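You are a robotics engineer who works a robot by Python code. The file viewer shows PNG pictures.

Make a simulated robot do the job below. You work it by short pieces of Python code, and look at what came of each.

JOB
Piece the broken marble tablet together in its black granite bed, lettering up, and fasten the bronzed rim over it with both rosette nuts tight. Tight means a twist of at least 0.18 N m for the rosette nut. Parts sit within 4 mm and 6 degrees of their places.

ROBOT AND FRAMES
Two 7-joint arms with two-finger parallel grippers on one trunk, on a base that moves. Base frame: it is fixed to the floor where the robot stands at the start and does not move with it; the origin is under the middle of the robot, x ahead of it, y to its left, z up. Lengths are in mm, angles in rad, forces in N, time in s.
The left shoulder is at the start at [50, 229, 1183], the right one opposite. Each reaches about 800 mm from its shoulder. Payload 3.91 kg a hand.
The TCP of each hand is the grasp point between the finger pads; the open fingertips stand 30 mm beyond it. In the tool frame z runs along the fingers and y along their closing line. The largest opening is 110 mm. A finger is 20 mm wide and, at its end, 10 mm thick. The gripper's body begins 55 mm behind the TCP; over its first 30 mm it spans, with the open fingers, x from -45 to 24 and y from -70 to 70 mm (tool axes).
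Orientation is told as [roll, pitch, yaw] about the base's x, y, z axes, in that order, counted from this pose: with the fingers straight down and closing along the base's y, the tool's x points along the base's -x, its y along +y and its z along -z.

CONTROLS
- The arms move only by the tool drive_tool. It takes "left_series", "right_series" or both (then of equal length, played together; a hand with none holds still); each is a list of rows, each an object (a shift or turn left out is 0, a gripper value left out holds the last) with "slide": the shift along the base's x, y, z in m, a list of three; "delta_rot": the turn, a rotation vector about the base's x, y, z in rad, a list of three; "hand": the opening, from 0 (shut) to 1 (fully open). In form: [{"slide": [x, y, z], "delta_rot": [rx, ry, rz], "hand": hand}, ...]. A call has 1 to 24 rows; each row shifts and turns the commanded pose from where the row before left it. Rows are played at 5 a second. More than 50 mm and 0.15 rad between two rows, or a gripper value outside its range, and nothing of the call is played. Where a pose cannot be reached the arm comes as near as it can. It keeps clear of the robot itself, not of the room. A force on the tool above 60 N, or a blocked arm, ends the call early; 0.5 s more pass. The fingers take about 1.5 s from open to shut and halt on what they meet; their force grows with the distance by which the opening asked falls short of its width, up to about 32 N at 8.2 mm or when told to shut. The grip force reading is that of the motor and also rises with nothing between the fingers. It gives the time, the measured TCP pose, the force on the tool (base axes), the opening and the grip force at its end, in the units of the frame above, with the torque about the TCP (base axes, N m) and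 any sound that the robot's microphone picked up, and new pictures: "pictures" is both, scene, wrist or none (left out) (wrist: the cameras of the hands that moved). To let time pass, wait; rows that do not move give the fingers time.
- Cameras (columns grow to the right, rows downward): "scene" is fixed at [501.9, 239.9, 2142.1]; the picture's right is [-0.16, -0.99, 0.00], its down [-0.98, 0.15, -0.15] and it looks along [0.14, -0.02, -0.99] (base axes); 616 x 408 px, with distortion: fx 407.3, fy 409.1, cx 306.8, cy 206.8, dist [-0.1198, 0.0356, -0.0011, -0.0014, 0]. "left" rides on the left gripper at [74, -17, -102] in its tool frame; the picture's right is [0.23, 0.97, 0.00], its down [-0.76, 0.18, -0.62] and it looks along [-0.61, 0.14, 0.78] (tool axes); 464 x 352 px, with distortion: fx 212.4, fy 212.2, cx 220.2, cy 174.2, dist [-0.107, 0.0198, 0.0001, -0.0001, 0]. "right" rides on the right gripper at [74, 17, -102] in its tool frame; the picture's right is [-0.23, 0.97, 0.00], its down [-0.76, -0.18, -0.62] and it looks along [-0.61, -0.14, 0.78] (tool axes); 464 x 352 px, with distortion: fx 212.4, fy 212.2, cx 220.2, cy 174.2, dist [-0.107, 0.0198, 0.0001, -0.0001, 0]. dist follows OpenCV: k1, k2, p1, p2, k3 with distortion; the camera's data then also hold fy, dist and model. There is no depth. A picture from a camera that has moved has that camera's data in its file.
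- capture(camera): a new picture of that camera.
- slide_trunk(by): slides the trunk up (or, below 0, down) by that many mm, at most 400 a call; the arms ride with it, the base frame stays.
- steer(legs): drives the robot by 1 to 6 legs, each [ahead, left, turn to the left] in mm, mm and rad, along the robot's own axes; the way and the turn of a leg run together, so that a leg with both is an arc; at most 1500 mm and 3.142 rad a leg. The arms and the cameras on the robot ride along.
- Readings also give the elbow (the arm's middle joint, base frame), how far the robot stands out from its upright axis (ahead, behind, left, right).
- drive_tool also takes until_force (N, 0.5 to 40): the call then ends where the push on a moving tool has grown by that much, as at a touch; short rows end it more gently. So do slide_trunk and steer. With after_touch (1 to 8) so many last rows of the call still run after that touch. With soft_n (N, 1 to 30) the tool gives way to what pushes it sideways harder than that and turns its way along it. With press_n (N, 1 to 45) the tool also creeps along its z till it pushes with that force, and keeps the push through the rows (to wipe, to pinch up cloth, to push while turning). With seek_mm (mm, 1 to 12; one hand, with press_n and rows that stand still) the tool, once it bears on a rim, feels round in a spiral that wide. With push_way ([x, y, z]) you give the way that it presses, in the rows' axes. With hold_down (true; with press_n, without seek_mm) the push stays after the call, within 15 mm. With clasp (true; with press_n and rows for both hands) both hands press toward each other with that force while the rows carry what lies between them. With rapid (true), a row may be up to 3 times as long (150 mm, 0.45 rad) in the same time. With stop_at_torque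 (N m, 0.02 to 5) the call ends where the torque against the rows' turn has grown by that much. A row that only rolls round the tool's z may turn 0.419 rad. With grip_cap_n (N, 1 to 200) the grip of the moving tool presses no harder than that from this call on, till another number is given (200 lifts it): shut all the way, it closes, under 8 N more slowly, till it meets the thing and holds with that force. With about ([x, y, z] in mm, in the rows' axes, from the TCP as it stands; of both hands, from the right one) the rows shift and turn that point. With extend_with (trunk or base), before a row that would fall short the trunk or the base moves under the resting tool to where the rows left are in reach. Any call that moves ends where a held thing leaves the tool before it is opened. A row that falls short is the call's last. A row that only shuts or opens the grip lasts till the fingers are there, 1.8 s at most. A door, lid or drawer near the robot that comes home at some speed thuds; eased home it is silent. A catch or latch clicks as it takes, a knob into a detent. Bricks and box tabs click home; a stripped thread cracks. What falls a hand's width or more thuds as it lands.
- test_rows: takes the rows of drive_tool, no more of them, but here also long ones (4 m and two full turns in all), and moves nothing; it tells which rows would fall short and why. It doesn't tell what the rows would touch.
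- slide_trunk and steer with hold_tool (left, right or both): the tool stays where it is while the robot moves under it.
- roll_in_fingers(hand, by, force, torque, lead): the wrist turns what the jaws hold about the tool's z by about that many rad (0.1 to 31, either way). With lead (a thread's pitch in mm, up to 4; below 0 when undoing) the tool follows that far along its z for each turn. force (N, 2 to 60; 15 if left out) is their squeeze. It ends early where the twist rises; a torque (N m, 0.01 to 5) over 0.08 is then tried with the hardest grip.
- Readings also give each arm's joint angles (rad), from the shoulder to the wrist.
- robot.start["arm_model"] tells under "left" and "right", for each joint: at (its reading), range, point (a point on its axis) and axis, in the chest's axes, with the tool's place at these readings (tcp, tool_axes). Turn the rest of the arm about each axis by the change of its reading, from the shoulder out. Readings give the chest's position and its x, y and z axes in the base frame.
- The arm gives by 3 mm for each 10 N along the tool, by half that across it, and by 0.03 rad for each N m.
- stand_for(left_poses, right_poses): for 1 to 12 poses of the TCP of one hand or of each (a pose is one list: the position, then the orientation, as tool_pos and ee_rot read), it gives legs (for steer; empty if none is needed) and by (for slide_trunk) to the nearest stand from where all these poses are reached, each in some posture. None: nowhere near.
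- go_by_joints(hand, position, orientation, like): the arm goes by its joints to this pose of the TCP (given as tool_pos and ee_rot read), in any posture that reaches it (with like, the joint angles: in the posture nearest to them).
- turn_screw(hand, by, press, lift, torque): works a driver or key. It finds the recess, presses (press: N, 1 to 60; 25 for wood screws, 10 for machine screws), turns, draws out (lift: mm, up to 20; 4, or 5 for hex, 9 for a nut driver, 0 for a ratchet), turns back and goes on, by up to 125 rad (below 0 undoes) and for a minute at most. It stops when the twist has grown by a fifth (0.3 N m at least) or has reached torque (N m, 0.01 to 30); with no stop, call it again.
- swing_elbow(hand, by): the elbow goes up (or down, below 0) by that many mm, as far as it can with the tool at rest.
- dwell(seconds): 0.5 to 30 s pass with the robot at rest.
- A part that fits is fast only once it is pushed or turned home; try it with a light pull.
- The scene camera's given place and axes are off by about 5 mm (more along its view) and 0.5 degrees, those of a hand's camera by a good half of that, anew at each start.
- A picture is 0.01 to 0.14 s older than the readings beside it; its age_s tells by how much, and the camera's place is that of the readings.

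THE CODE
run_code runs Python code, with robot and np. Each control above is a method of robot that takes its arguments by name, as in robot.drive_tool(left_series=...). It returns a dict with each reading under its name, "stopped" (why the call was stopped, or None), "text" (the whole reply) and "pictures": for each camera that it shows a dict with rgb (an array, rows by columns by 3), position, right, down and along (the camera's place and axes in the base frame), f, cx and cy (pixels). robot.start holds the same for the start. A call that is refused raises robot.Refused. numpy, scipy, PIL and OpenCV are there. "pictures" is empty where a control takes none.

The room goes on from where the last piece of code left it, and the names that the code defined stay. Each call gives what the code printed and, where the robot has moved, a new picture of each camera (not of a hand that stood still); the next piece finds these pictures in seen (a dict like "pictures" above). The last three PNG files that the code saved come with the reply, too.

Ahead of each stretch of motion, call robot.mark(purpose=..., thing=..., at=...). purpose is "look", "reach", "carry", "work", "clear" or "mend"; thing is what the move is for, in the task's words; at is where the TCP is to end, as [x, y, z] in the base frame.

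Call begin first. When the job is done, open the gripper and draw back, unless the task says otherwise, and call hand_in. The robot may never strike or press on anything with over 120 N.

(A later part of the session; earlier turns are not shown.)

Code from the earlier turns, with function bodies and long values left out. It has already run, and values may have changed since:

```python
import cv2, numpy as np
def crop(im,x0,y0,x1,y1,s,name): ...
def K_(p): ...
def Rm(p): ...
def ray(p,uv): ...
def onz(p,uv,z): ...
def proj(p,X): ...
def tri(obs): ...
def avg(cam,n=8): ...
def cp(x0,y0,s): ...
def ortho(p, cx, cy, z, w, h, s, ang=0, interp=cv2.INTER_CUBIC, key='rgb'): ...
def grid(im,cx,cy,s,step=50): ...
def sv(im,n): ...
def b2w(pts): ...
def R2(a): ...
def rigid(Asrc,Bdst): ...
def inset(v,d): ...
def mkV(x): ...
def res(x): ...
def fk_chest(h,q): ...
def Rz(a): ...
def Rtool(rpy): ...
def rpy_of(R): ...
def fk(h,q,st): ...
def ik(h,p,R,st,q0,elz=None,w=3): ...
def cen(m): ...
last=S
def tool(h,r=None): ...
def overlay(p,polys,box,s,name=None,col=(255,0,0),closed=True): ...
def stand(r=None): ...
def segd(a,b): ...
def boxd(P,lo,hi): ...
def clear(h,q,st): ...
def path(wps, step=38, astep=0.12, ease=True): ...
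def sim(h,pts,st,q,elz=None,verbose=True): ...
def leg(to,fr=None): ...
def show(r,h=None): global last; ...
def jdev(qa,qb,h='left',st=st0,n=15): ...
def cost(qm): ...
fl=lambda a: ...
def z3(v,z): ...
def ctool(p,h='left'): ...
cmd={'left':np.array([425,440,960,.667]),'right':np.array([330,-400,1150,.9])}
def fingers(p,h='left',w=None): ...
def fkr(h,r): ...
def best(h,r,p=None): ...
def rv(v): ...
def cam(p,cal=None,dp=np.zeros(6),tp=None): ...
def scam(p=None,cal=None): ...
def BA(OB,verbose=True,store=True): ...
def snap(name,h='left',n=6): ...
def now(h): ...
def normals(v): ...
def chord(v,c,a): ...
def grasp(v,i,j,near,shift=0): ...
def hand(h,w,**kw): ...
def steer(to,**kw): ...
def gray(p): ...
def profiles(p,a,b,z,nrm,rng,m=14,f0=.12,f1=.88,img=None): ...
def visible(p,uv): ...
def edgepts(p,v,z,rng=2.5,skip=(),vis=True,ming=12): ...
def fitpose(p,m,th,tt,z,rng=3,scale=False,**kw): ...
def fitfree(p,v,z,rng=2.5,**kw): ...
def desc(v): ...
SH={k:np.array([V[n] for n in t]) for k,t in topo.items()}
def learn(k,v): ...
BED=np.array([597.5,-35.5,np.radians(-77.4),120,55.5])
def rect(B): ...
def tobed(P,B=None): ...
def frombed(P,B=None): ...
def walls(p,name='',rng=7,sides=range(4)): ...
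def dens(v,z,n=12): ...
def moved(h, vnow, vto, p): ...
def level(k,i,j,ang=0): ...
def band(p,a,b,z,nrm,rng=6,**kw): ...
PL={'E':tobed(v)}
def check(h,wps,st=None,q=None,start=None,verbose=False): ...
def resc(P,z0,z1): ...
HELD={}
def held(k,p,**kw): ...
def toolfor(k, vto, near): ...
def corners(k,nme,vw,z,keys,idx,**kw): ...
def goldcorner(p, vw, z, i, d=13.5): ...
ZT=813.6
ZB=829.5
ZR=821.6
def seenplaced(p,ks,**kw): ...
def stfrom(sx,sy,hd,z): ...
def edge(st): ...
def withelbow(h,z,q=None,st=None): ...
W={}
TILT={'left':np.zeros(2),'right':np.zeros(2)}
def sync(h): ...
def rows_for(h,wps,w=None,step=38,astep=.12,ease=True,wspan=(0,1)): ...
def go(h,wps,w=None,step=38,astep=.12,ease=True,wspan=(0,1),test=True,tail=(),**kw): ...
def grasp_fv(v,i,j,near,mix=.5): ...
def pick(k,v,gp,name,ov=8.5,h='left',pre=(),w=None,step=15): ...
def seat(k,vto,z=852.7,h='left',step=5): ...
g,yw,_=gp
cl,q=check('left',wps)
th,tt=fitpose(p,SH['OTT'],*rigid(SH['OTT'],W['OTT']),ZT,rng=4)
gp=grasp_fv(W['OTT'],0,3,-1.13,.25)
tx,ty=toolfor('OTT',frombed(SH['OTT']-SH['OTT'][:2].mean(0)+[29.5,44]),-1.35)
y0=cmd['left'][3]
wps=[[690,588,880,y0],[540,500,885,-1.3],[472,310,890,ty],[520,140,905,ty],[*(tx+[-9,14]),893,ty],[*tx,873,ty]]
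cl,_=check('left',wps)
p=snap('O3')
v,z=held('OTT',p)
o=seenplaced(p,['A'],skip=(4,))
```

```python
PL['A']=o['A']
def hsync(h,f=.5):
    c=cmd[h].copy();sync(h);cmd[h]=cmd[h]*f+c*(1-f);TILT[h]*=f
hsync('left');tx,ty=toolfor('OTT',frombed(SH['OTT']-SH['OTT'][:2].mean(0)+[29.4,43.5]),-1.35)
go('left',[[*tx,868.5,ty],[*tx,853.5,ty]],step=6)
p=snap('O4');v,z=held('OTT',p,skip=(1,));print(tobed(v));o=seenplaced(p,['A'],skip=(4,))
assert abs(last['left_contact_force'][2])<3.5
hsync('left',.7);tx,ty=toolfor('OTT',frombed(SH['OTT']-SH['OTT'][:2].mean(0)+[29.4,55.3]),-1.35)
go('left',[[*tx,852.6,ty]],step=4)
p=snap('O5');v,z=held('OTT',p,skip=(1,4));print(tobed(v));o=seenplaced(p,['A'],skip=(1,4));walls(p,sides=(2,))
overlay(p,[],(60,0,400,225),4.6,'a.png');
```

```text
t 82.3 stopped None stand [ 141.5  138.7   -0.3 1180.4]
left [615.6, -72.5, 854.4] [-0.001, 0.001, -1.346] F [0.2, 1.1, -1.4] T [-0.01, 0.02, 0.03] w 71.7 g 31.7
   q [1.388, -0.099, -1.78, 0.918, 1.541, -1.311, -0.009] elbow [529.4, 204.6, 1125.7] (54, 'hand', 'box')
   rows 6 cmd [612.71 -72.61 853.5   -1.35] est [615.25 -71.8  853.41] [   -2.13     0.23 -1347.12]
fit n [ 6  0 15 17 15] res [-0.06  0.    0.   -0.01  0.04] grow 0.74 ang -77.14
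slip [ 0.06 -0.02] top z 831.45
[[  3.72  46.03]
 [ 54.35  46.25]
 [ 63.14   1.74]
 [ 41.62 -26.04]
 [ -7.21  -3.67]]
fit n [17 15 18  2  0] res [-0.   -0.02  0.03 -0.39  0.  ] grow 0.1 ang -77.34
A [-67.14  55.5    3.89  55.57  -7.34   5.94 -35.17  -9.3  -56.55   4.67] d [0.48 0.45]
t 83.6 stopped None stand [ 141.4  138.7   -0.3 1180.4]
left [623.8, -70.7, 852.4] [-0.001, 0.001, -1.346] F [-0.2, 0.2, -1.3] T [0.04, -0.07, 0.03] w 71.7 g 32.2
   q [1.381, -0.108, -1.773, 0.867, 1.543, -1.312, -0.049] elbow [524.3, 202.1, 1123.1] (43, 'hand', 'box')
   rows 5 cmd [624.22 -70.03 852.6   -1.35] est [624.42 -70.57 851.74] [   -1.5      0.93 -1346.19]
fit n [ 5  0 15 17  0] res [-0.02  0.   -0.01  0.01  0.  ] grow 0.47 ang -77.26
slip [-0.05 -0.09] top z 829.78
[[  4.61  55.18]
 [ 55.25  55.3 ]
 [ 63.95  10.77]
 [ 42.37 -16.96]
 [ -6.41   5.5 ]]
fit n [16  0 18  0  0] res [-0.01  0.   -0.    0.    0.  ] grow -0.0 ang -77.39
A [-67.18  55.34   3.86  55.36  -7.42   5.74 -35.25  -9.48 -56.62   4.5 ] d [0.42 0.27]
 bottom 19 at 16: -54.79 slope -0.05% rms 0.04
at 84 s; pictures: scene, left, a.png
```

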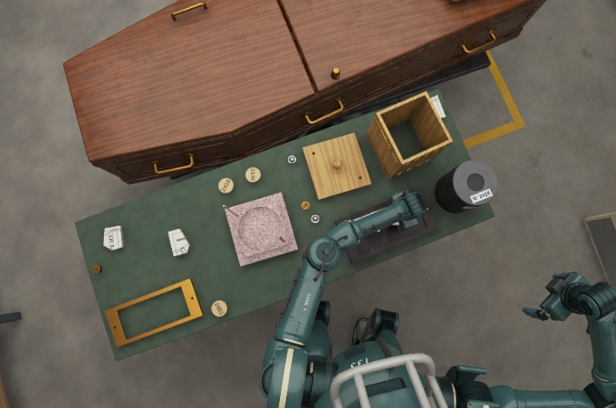

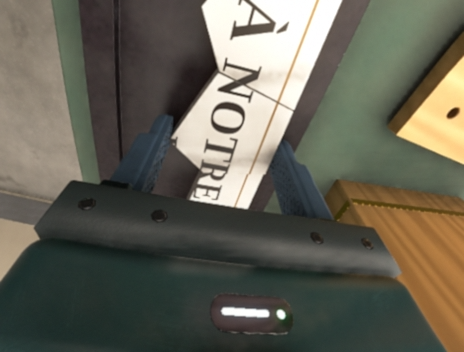

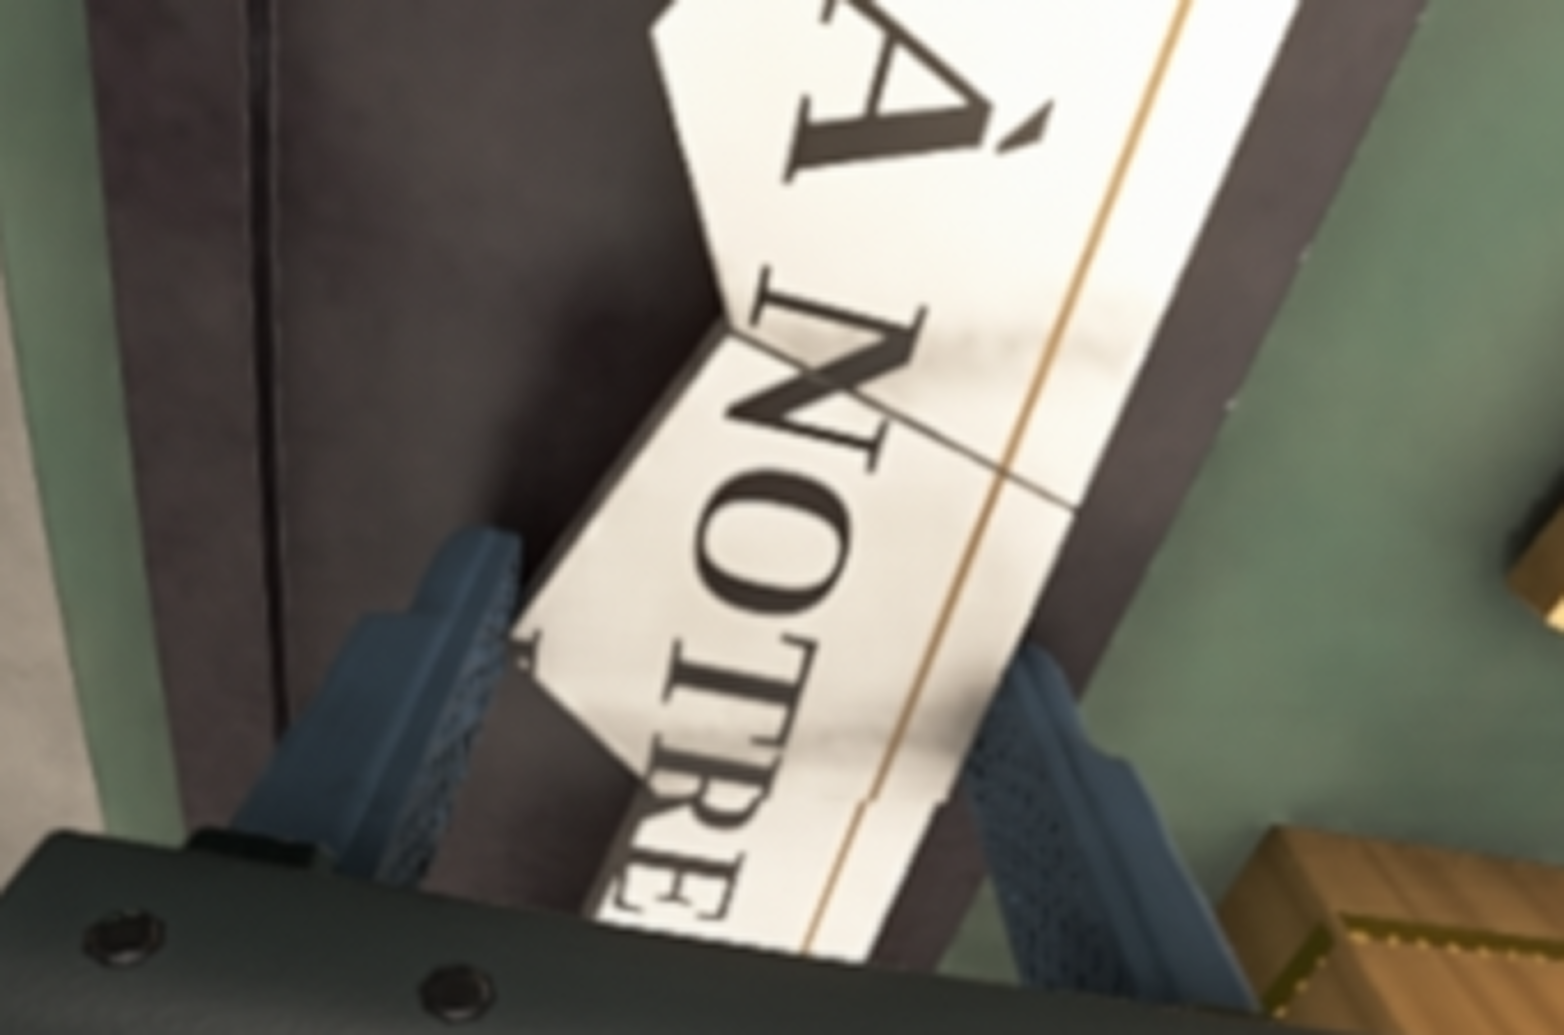

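```python
PL['OTT']=tobed(v)-[.3,.2]
robot.mark(purpose='clear',thing='marble tablet piece ("NOTR")',at=[605,-55,900])
hand('left',83);hsync('left')
go('left',[cmd['left']+[-1,1,20,0],[605,-55,900,-1.37]],step=24,w=104,wspan=(.4,1));p=snap('O6')
def bedview(p,name='a.png',z=None,s=5.5,polys=()):
    im=ortho(p,*BED[:2],ZB if z is None else z,290,150,s,BED[2]+np.pi/2).copy();H,Wd=im.shape[:2]
    for v in [tobed(rect(BED))]+list(polys): cv2.polylines(im,[(np.c_[Wd/2+v[:,0]*s,H/2-v[:,1]*s]*16).round().astype(np.int32)],True,(255,0,0),1,cv2.LINE_AA,4)
    sv(im,name)
o=seenplaced(p,['E'],skip=(2,));seenplaced(p,['OTT'],skip=(1,4));seenplaced(p,['A'],skip=(1,4));walls(p,sides=(1,2));bedview(p)
```

```text
t 84.2 stopped None stand [ 141.3  138.8   -0.3 1180.4]
left [623.9, -70.8, 852.5] [-0.001, 0.0, -1.355] F [-0.4, 0.8, -1.1] T [0.01, -0.02, 0.02] w 82.5 g 0.1
   q [1.381, -0.108, -1.773, 0.867, 1.543, -1.312, -0.058] elbow [524.3, 202.1, 1123.1] (44, 'hand', 'box')
t 85.7 stopped None stand [ 141.4  138.7   -0.3 1180.8]
left [604.1, -55.5, 899.8] [0.002, -0.003, -1.365] F [-0.1, 0.8, -0.7] T [-0.02, 0.04, -0.04] w 103.8 g 0.0
   q [1.485, 0.005, -1.758, 1.141, 1.569, -1.363, 0.08] elbow [545.1, 234.2, 1149.4] (62, 'hand', 'box')
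   rows 5 cmd [605.   -55.   900.    -1.37] est [604.17 -55.15 899.54] [    2.09    -1.99 -1363.89]
fit n [ 0 16  0 18] res [ 0.   -0.02  0.   -0.01] grow -0.0 ang -77.11
E [117.06  54.83 117.37  -0.16  61.81   9.61  53.12  54.5 ] d [-2.22 -0.12]
fit n [18  0 17 18  0] res [-0.01  0.   -0.03  0.01  0.  ] grow 0.1 ang -77.26
OTT [  4.25  54.92  54.89  55.05  63.59  10.52  42.01 -17.21  -6.77   5.25] d [-0.06 -0.05]
fit n [18  0 18 18  0] res [ 0.01  0.   -0.    0.01  0.  ] grow 0.09 ang -77.41
A [-66.84  55.22   4.2   55.21  -7.1    5.59 -34.95  -9.61 -56.31   4.38] d [0.74 0.14]
 right 26 at -25: 119.48 slope -0.14% rms 0.06
 bottom 37 at 29: -54.94 slope 0.02% rms 0.05
at 86 s; pictures: scene, left, a.png
```

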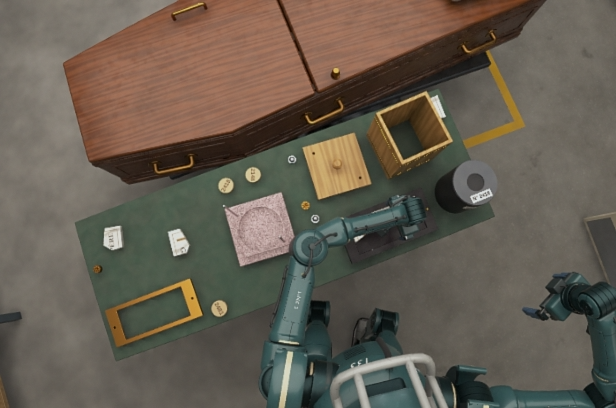

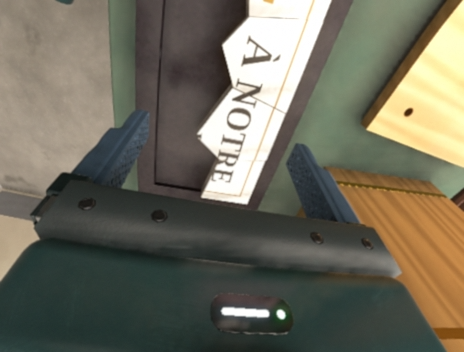

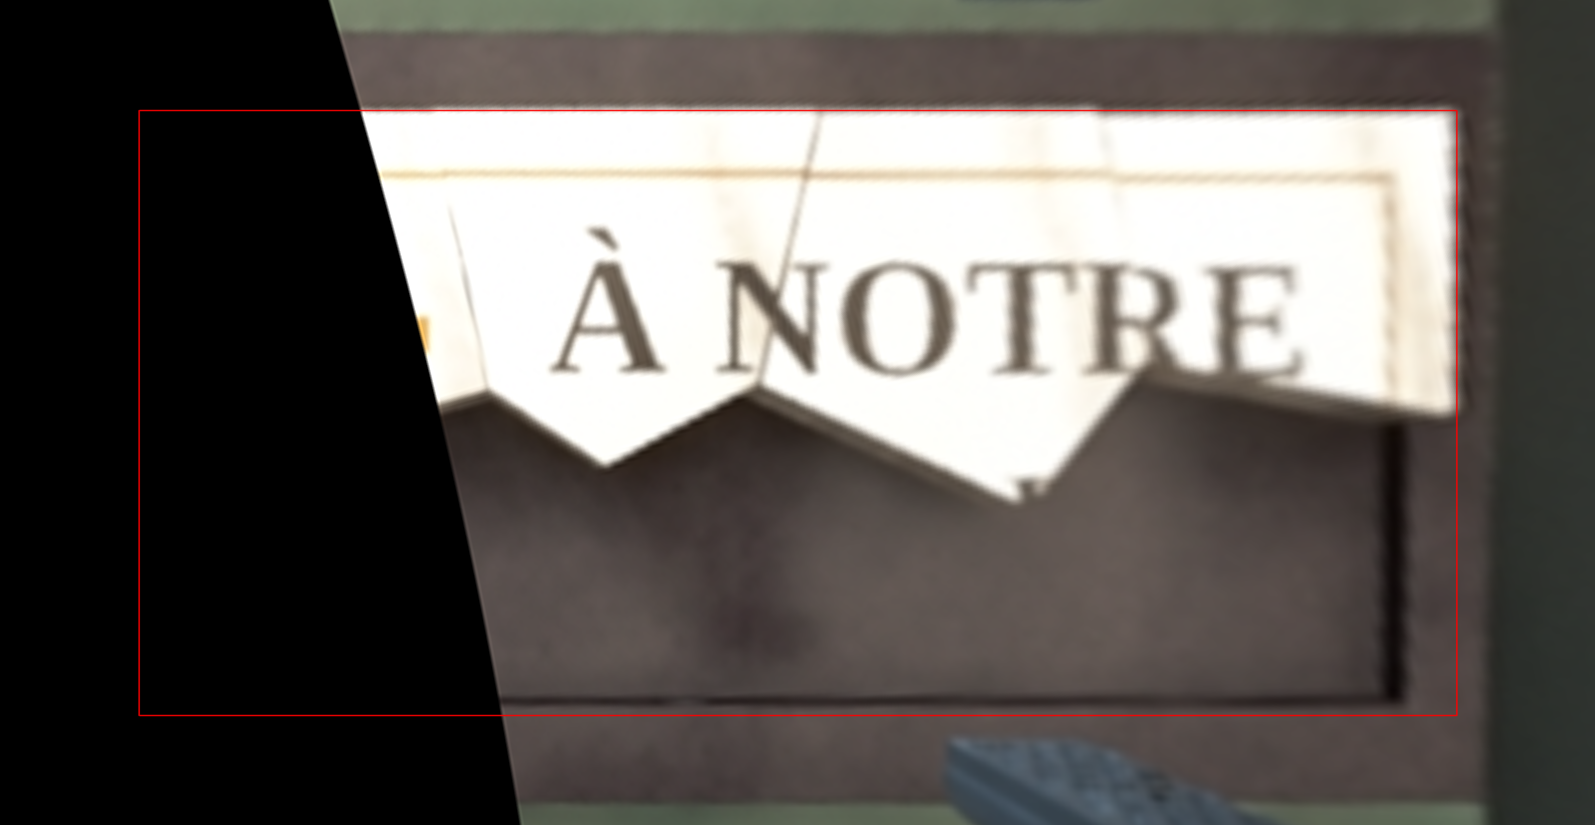

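```python
sync('left')
gp=grasp(W['G'],0,3,-1.44,0);g,yw,wd=gp;g=g+normals(W['G'])[4]*1.5;print(g,yw,wd)
wpsG=[[520,140,900,-1.4],[470,310,890,-1.4],[530,500,885,yw],[*(g+[-10,-14]),874,yw],[*g,860,yw]]
back=[[*g,836,yw],[*g,868,yw],[530,500,880,-1.2],[472,310,886,-.6],[498,150,902,0],[544,34,897,.22],[546,28,852,.22]]
for ez in (None,1250):
    q=None if ez is None else withelbow('left',ez)
    _,q=check('left',wpsG,q=q);check('left',back,q=q,start=np.r_[g,860,yw])
st=stand()+[0,0,0,60];_,q=check('left',wpsG,st=st,start=cmd['left']+[0,0,60,0]);check('left',back,st=st,q=q,start=np.r_[g,860,yw]);
```

```text
[643.19 652.73] -1.439096921095088 83.92224638542615
worst (39, 'hand', 'rod', array([471.2, 331.6, 889.3,  -1.4])) ikerr 0.1 margin 0.04 end q [ 1.58  1.56 -2.03  1.29  1.7  -1.14 -1.44] elbow [ 369.16  632.07 1172.08]
worst (15, 'fore', 'rod', array([546. ,  28. , 852. ,   0.2])) ikerr 0.2 margin 0.05 end q [ 1.38  0.28 -1.78  1.62  1.37 -1.33  1.91] elbow [ 560.86  318.41 1118.65]
worst (39, 'hand', 'rod', array([471.2, 331.6, 889.3,  -1.4])) ikerr 0.3 margin 0.02 end q [ 2.01  1.56 -2.46  1.29  1.71 -1.14 -1.44] elbow [ 369.59  631.93 1173.18]
worst (42, 'hand', 'rod', array([475.7, 257.1, 891.2,  -0.4])) ikerr 0.2 margin 0.05 end q [ 1.55  0.23 -1.99  1.62  1.52 -1.15  1.93] elbow [ 565.02  301.85 1164.8 ]
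worst (40, 'hand', 'rod', array([470.8, 327.3, 889.4,  -1.4])) ikerr 0.2 margin 0.15 end q [ 1.45  1.45 -2.15  1.17  1.87 -0.94 -1.5 ] elbow [ 399.94  617.82 1223.37]
worst (33, 'fore', 'rod', array([546. ,  28. , 852. ,   0.2])) ikerr 0.2 margin 0.16 end q [ 1.23  0.26 -1.77  1.52  1.24 -1.28  1.86] elbow [ 548.22  313.89 1135.27]
at 86 s; pictures: none, as the robot has not moved
```

```python
robot.mark(purpose='reach',thing='marble tablet piece ("G")',at=[*fl(g),835])
show(robot.swing_elbow(hand='left',by=90),'left');sync('left')
cl,_=check('left',wpsG);assert cl>30
go('left',wpsG,step=44);p=snap('G1')
th,tt=fitpose(p,SH['G'],*rigid(SH['G'],W['G']),ZT,rng=4);W['G']=fitfree(p,SH['G']@R2(th).T+tt,ZT);desc(W['G'])
learn('G',W['G']);level('G',0,4)
g,yw,wd=grasp(W['G'],0,3,-1.44,0);g=g+normals(W['G'])[4]*2
assert np.linalg.norm(g-cmd['left'][:2])<5
p=pick('G',W['G'],(g,yw,wd),'marble tablet piece ("G")')
```

```text
t 86.9 stopped None stand [ 141.1  138.6   -0.3 1180.5]
left [603.9, -55.7, 900.2] [0.003, -0.002, -1.371] F [0.0, -0.8, -0.5] T [0.0, 0.04, 0.04] w 103.8 g 0.1
   q [1.801, -0.155, -2.311, 1.14, 2.183, -1.016, -0.045] elbow [522.9, 191.5, 1238.2] (63, 'hand', 'box')
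worst (39, 'hand', 'rod', array([471.2, 331.6, 889.3,  -1.4])) ikerr 0.3 margin 0.02 end q [ 2.01  1.56 -2.46  1.29  1.71 -1.14 -1.44] elbow [ 369.52  631.75 1173.01]
t 91.3 stopped None stand [ 141.9  138.2   -0.3 1180.5]
left [644.6, 652.1, 859.9] [-0.001, -0.001, -1.434] F [-0.3, -0.4, -0.4] T [0.04, 0.04, -0.03] w 103.8 g 0.0
   q [1.583, 1.557, -2.028, 1.286, 1.705, -1.147, -1.435] elbow [369.5, 633.6, 1173.2] (158, 'wr', 'rod')
   rows 20 cmd [643.19 652.73 860.    -1.44] est [644.22 651.48 860.09] [   -1.24    -0.76 -1433.65]
fit n [18 18 18 18 18] res [-0.09  0.3  -0.04 -0.12  0.05] grow -0.24 ang -172.49
len [39.97 65.13 24.76 45.05 83.3 ] ang [ 89.96 106.66 130.18 123.38  89.82]
grasp [644.26 652.6 ] -1.439657352362486 83.20149155139181
t 92.5 stopped None stand [ 141.9  138.2   -0.3 1180.5]
left [643.9, 654.9, 835.4] [-0.002, 0.0, -1.442] F [-0.9, -0.3, -1.0] T [-0.04, 0.01, 0.0] w 103.8 g 0.0
   q [1.518, 1.513, -2.063, 1.234, 1.765, -1.059, -1.473] elbow [380.5, 626.0, 1168.3] (160, 'wr', 'rod')
   rows 4 cmd [644.26 652.6  835.1   -1.44] est [644.12 654.47 835.27] [   -0.47     0.21 -1442.62]
t 93.5 stopped None stand [ 141.9  138.2   -0.3 1180.5]
left [643.8, 655.0, 835.4] [-0.002, 0.001, -1.442] F [0.8, -0.2, 0.7] T [-0.05, 0.02, 0.0] w 83.2 g 32.0
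   q [1.518, 1.513, -2.061, 1.234, 1.763, -1.059, -1.471] elbow [380.5, 626.0, 1168.3] (160, 'wr', 'rod')
fit n [ 1 18 18  2 18] res [-0.03  0.02 -0.01  0.05  0.  ] grow 0.18 ang -172.5
shift [0.69 0.2 ]
at 94 s; pictures: scene, left, a.png
```

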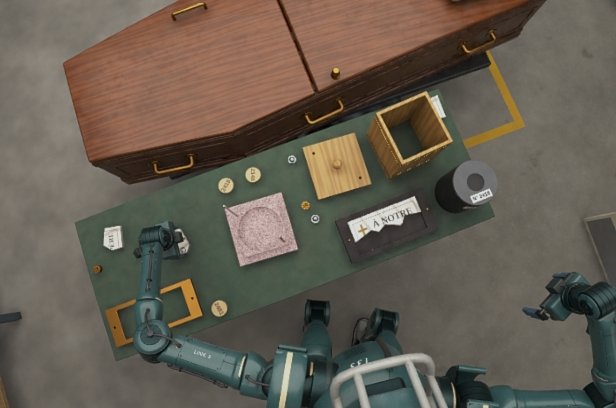

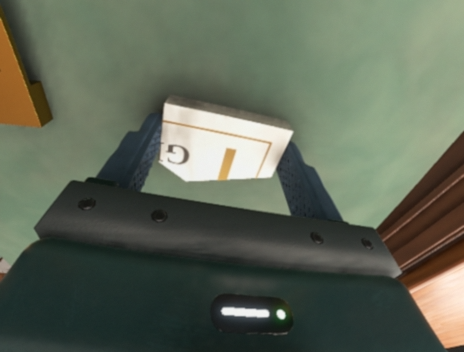

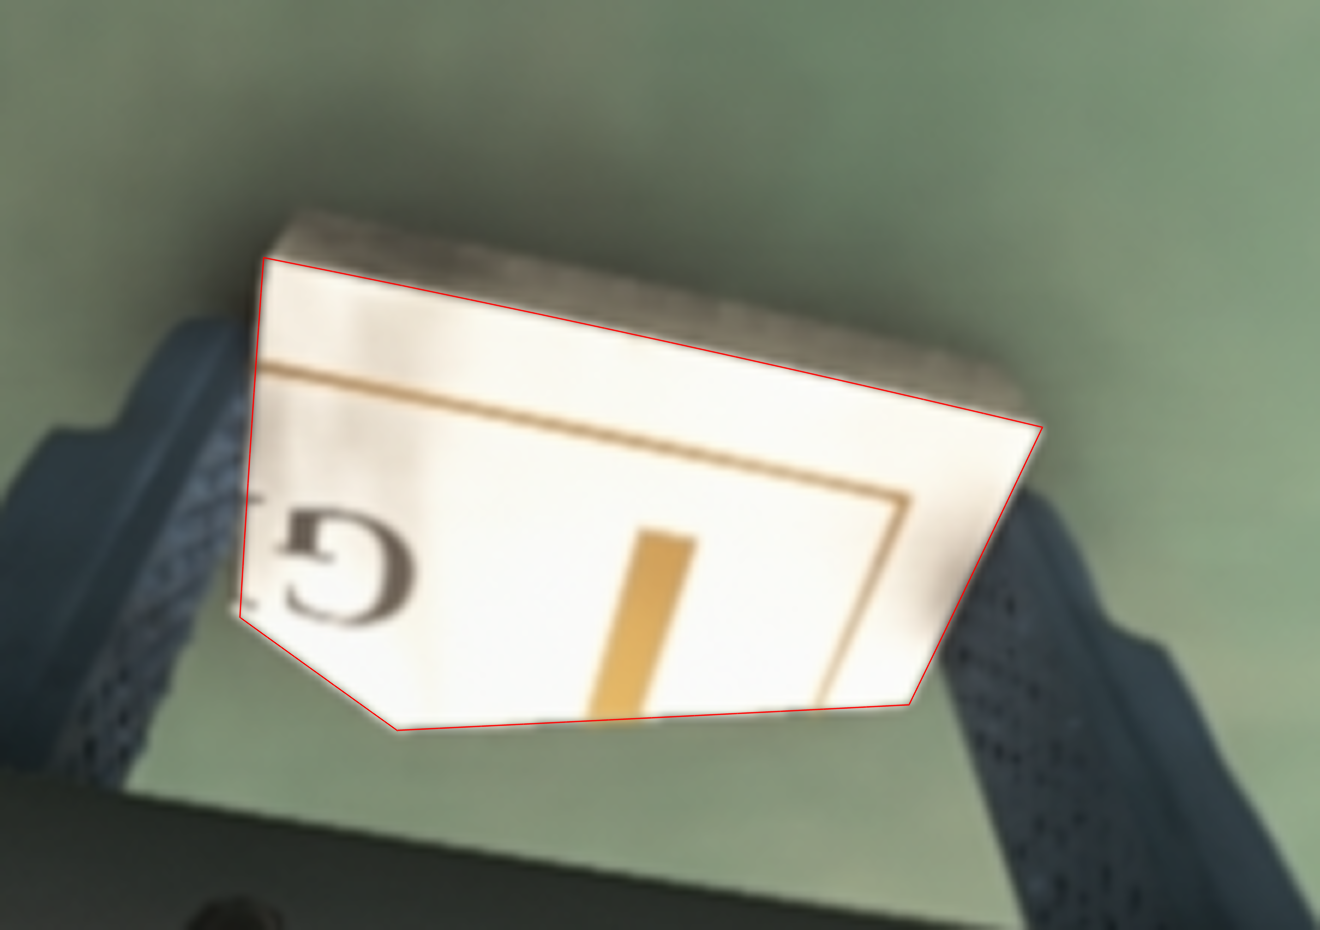

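```python
hsync('left');tx,ty=toolfor('G',frombed(SH['G']-SH['G'][0]+[-119.3,-60]),.22);print(tx,ty)
wps=[cmd['left']+[-3,-4,32,0],[530,500,882,-1.2],[472,310,893,-.6],[496,150,908,0],[*(tx+[-1,0]),900,ty]]
cl,_=check('left',wps);print(len(rows_for('left',wps,step=38)[0]));assert cl>28
robot.mark(purpose='carry',thing='marble tablet piece ("G")',at=[*fl(tx+[5,1]),852])
go('left',wps,step=38);p=snap('G2');v,z=held('G',p,skip=(1,2));print(tobed(v));walls(p,rng=7,sides=(2,3))
check('left',[[*tx,852,ty]])
overlay(p,[dens(v,z),dens(rect(BED),ZR)]+[dens(frombed(a),ZB) for a in PL.values()],(60,0,400,225),4.6,'a.png');
```

```text
[542.8   29.55] 0.21760171044437954
worst (37, 'fore', 'rod', array([525.3,  66.1, 903.9,   0.2])) ikerr 0.2 margin 0.04 end q [ 1.46  0.31 -1.72  1.71  1.44 -1.4   1.94] elbow [ 565.84  324.59 1143.09]
22
t 98.4 stopped None stand [ 142.1  137.9   -0.3 1179.3]
left [540.1, 29.5, 899.9] [-0.004, 0.003, 0.217] F [-0.5, 0.1, -1.6] T [0.0, -0.01, 0.0] w 83.2 g 31.6
   q [1.511, 0.298, -1.782, 1.707, 1.484, -1.347, 1.937] elbow [565.6, 322.4, 1156.7] (48, 'fore', 'rod')
   rows 22 cmd [541.8   29.55 900.     0.22] est [540.68  29.43 900.31] [ -3.69   3.67 214.49]
fit n [ 1  0  0  2 18] res [-0.03  0.    0.   -0.01 -0.01] grow -0.26 ang -77.5
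slip [-0.    0.16] top z 878.43
[[-119.75  -62.07]
 [-119.65  -22.1 ]
 [ -57.21   -3.58]
 [ -36.51  -17.17]
 [ -36.45  -62.22]]
 bottom 14 at -51: -53.44 slope -0.04% rms 0.14
worst (24, 'fore', 'rod', array([542.8,  29.5, 852. ,   0.2])) ikerr 0.0 margin 0.66 end q [ 1.43  0.28 -1.84  1.65  1.41 -1.28  1.93] elbow [ 564.06  315.73 1131.91]
at 98 s; pictures: scene, left, a.png
```

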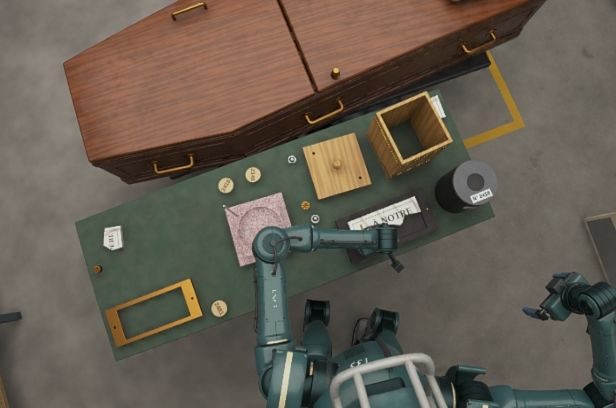

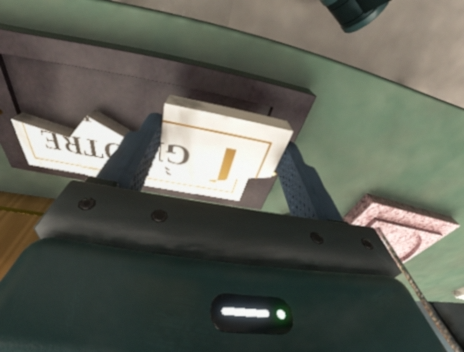

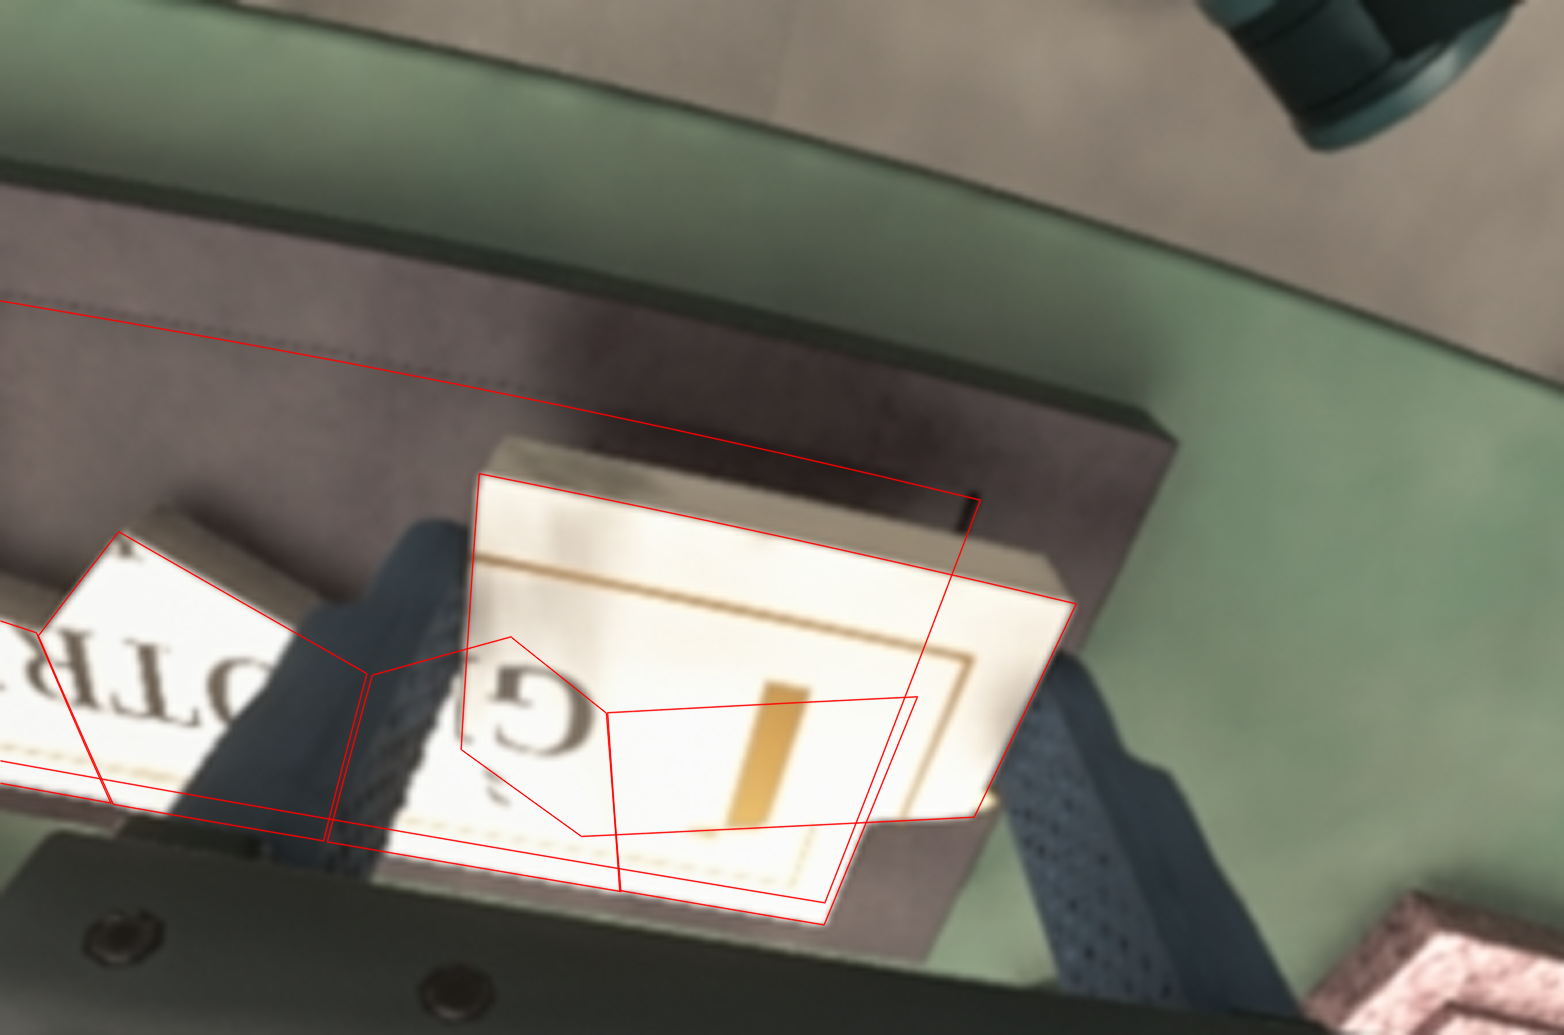

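```python
def heldpos(k,p):
    t,R=p['tp'];Wd=HELD[k]@R.T+t;return Wd[:,:2],Wd[:,2].mean()
hsync('left');t0,ty=toolfor('G',frombed(SH['G']-SH['G'][0]+[-119.2,-60]),.22);tx,ty=toolfor('G',frombed(SH['G']-SH['G'][0]+[-118.8,-53.4]),.22)
go('left',[[*t0,868,ty],[*(t0*.8+tx*.2),862.5,ty],[*tx,861.5,ty]],step=7)
p=snap('G3');v,z=heldpos('G',p);print(tobed(v),z)
overlay(p,[dens(v,z),dens(rect(BED),ZR)],(60,0,400,225),4.6,'a.png');
```

```text
t 100.5 stopped None stand [ 142.1  137.7   -0.3 1179.3]
left [548.9, 31.2, 862.4] [-0.003, 0.006, 0.213] F [-0.8, -0.4, -1.8] T [0.02, 0.08, -0.01] w 83.2 g 31.7
   q [1.44, 0.288, -1.817, 1.639, 1.426, -1.295, 1.897] elbow [561.6, 321.9, 1131.7] (27, 'fore', 'rod')
   rows 9 cmd [549.35  30.5  861.5    0.22] est [549.06  30.96 861.96] [ -2.83   5.91 212.87]
[[-119.36  -53.5 ]
 [-119.14  -13.53]
 [ -56.64    4.8 ]
 [ -35.99   -8.85]
 [ -36.06  -53.9 ]] 840.061824168921
at 100 s; pictures: scene, left, a.png
```

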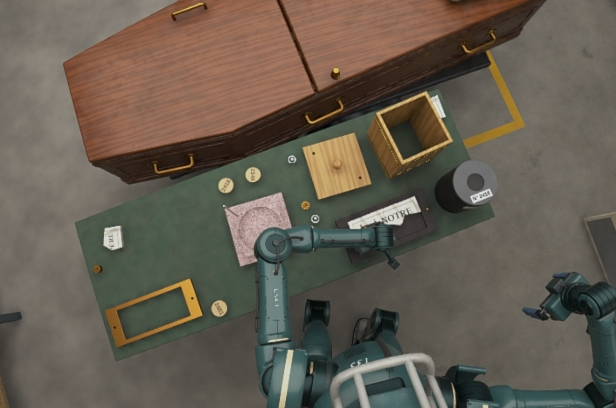

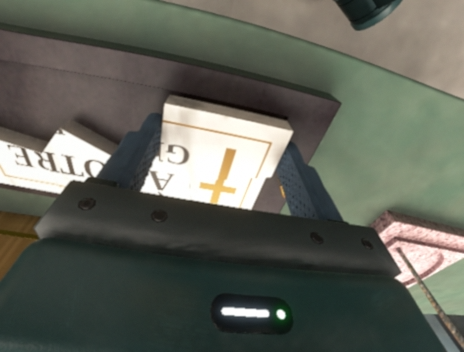

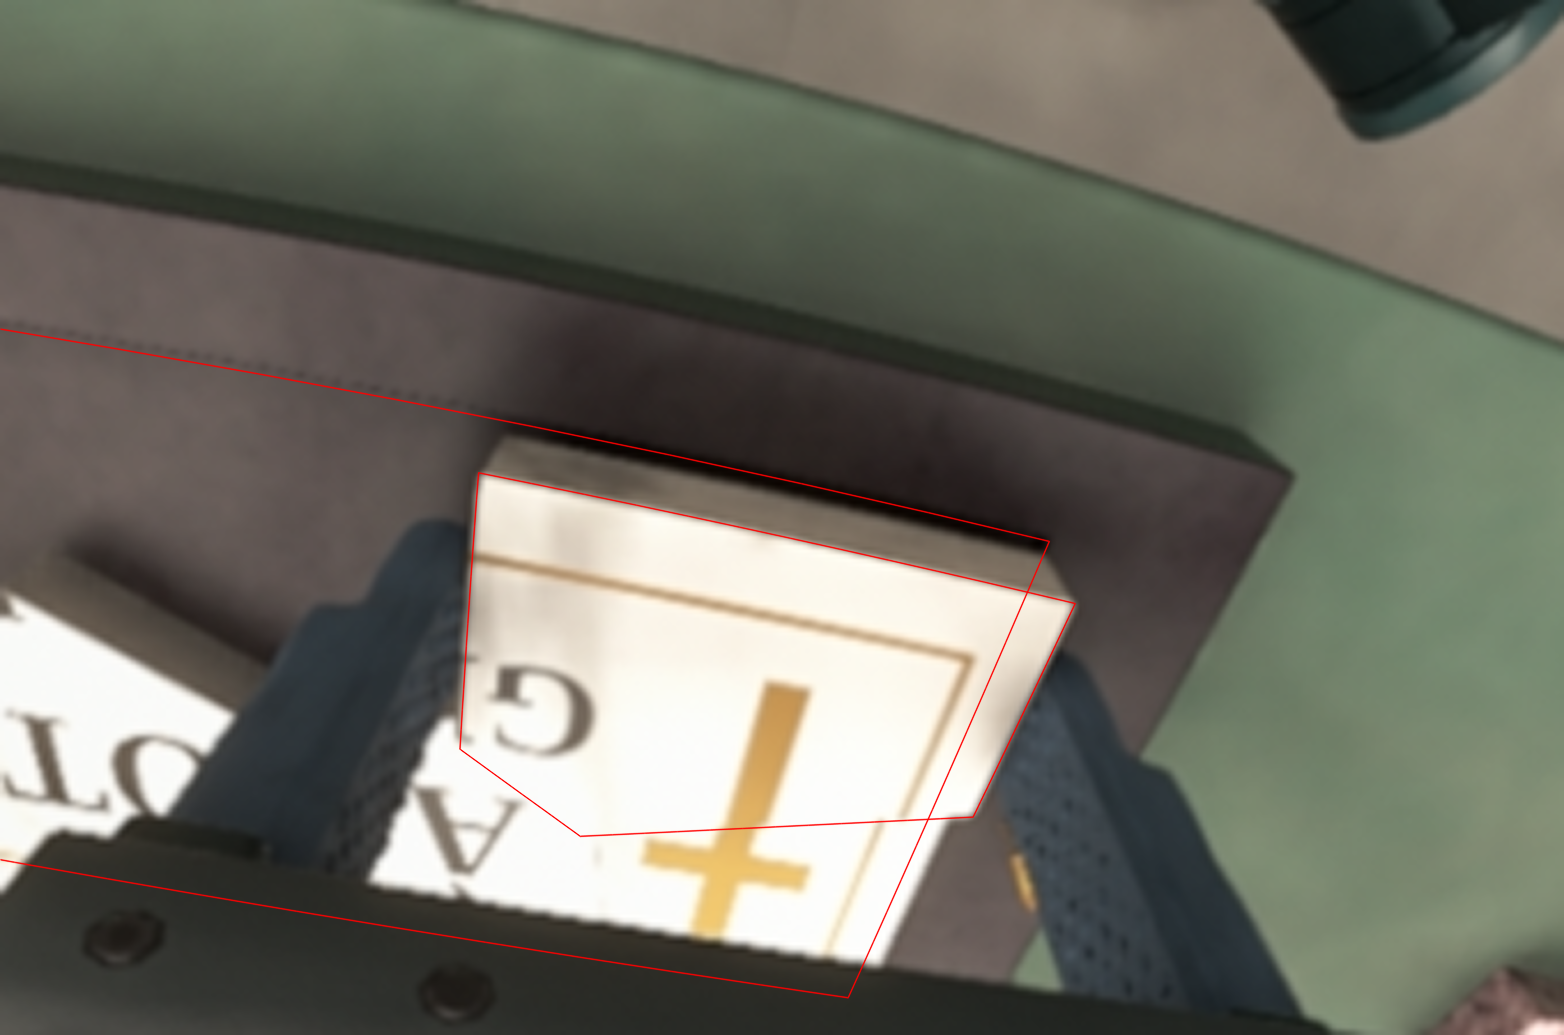

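```python
d=R2(BED[2])@[.7,-.3]
go('left',[cmd['left']+[*d,-2,.003],cmd['left']+[*d,-9.5,.003]],step=3,until_force=6)
p=snap('G4');v,z=heldpos('G',p);print(tobed(v),z)
overlay(p,[],(60,0,400,225),4.6,'a.png');
```

```text
t 101.9 stopped None stand [ 142.1  137.7   -0.3 1179.3]
left [549.1, 29.4, 852.6] [0.0, 0.004, 0.221] F [-1.6, 0.9, -0.4] T [0.06, -0.02, -0.01] w 83.2 g 31.6
   q [1.421, 0.278, -1.824, 1.621, 1.41, -1.286, 1.906] elbow [561.0, 313.9, 1129.1] (22, 'fore', 'rod')
   rows 6 cmd [549.21  29.75 852.     0.22] est [549.36  29.2  852.08] [ -0.15   4.47 222.49]
[[-117.42  -53.97]
 [-117.59  -14.  ]
 [ -55.27    4.94]
 [ -34.49   -8.52]
 [ -34.13  -53.56]] 830.1771514427177
at 102 s; pictures: scene, left, a.png
```

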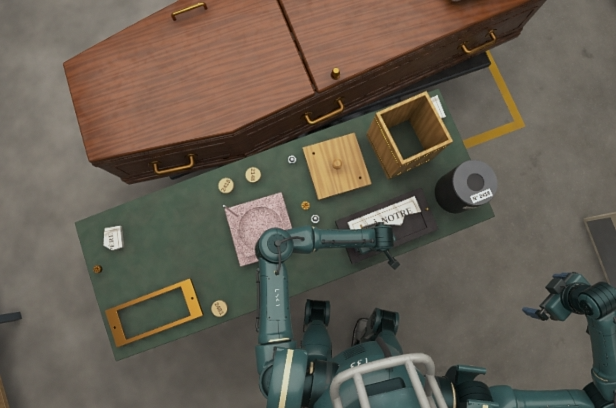

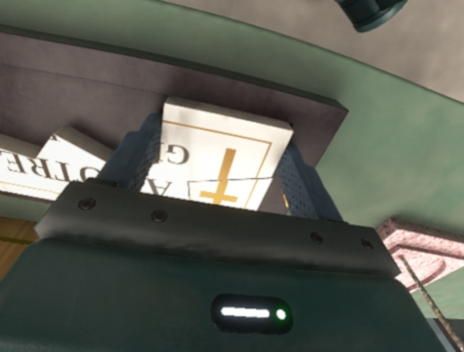

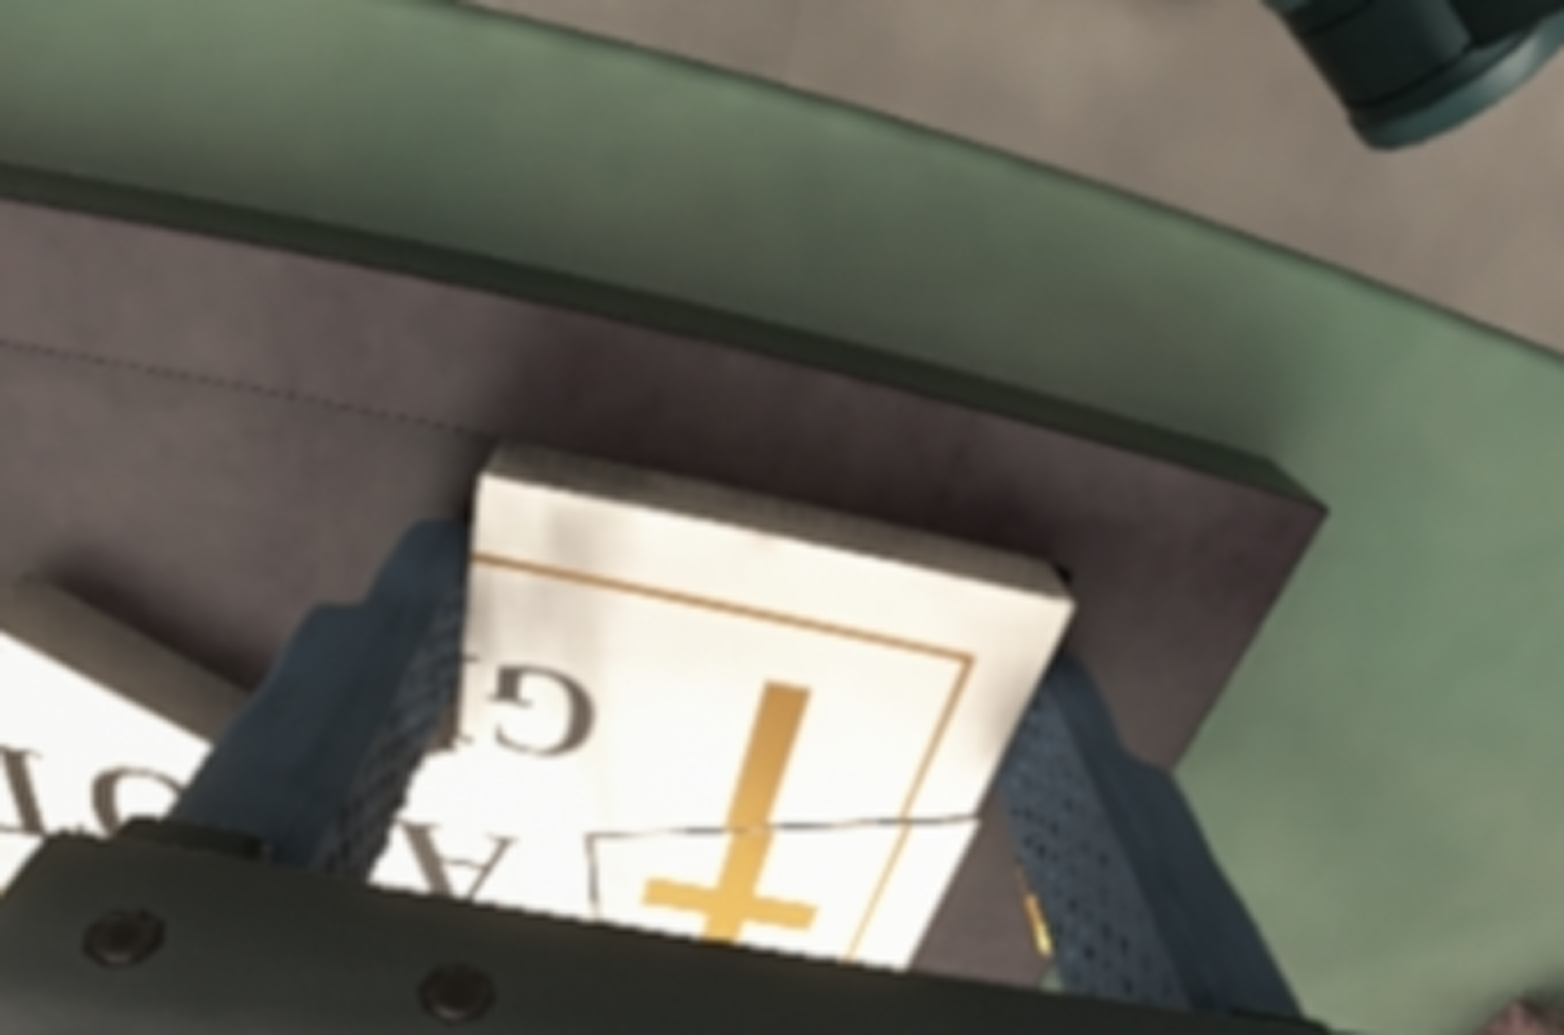

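```python
d=R2(BED[2])@[-2.0,-.7]
go('left',[cmd['left']+[*d,.3,-.003]],step=1.2,ease=False)
p=snap('G5');v,z=heldpos('G',p);print(tobed(v),z);PL['G']=tobed(v)
robot.mark(purpose='clear',thing='marble tablet piece ("G")',at=[545,35,900])
hand('left',93);hsync('left')
go('left',[cmd['left']+[0,0,25,0],[545,35,900,.22]],step=24);p=snap('G6')
o=seenplaced(p,['G'],skip=(1,2));bedview(p)
```

```text
t 102.7 stopped None stand [ 142.3  137.7   -0.3 1179.3]
left [548.0, 31.8, 852.0] [0.006, 0.0, 0.214] F [-0.3, 0.0, -2.1] T [-0.04, 0.02, 0.03] w 83.2 g 31.5
   q [1.424, 0.281, -1.826, 1.628, 1.408, -1.292, 1.902] elbow [562.2, 318.4, 1131.5] (22, 'fore', 'rod')
   rows 2 cmd [548.09  31.55 852.3    0.22] est [548.61  31.83 852.21] [  5.94  -0.01 214.9 ]
[[-120.45  -53.71]
 [-120.32  -13.74]
 [ -57.86    4.72]
 [ -37.18   -8.89]
 [ -37.15  -53.94]] 830.3252415785228
t 103.3 stopped None stand [ 142.1  137.7   -0.3 1179.4]
left [548.1, 31.8, 852.1] [-0.003, 0.003, 0.215] F [-0.2, 1.1, 1.1] T [-0.04, 0.01, 0.04] w 93.5 g 0.1
   q [1.422, 0.286, -1.824, 1.632, 1.407, -1.285, 1.901] elbow [561.2, 320.7, 1128.3] (22, 'fore', 'rod')
t 104.5 stopped None stand [ 140.4  138.2   -0.3 1182.8]
left [543.6, 34.6, 899.5] [0.002, 0.0, 0.224] F [-0.2, -0.3, -0.5] T [0.0, 0.01, -0.01] w 93.5 g 0.0
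   q [1.501, 0.309, -1.782, 1.702, 1.475, -1.353, 1.932] elbow [567.5, 325.1, 1155.2] (48, 'fore', 'rod')
   rows 4 cmd [545.    35.   900.     0.22] est [543.88  34.41 899.51] [  3.62   0.05 222.85]
fit n [18  0  0 18 18] res [-0.    0.    0.   -0.03  0.02] grow 0.15 ang -77.49
G [-120.1   -55.65 -120.01  -15.68  -57.57    2.86  -36.88  -10.73  -36.8   -55.78] d [ 0.32 -1.88]
at 104 s; pictures: scene, left, a.png
```

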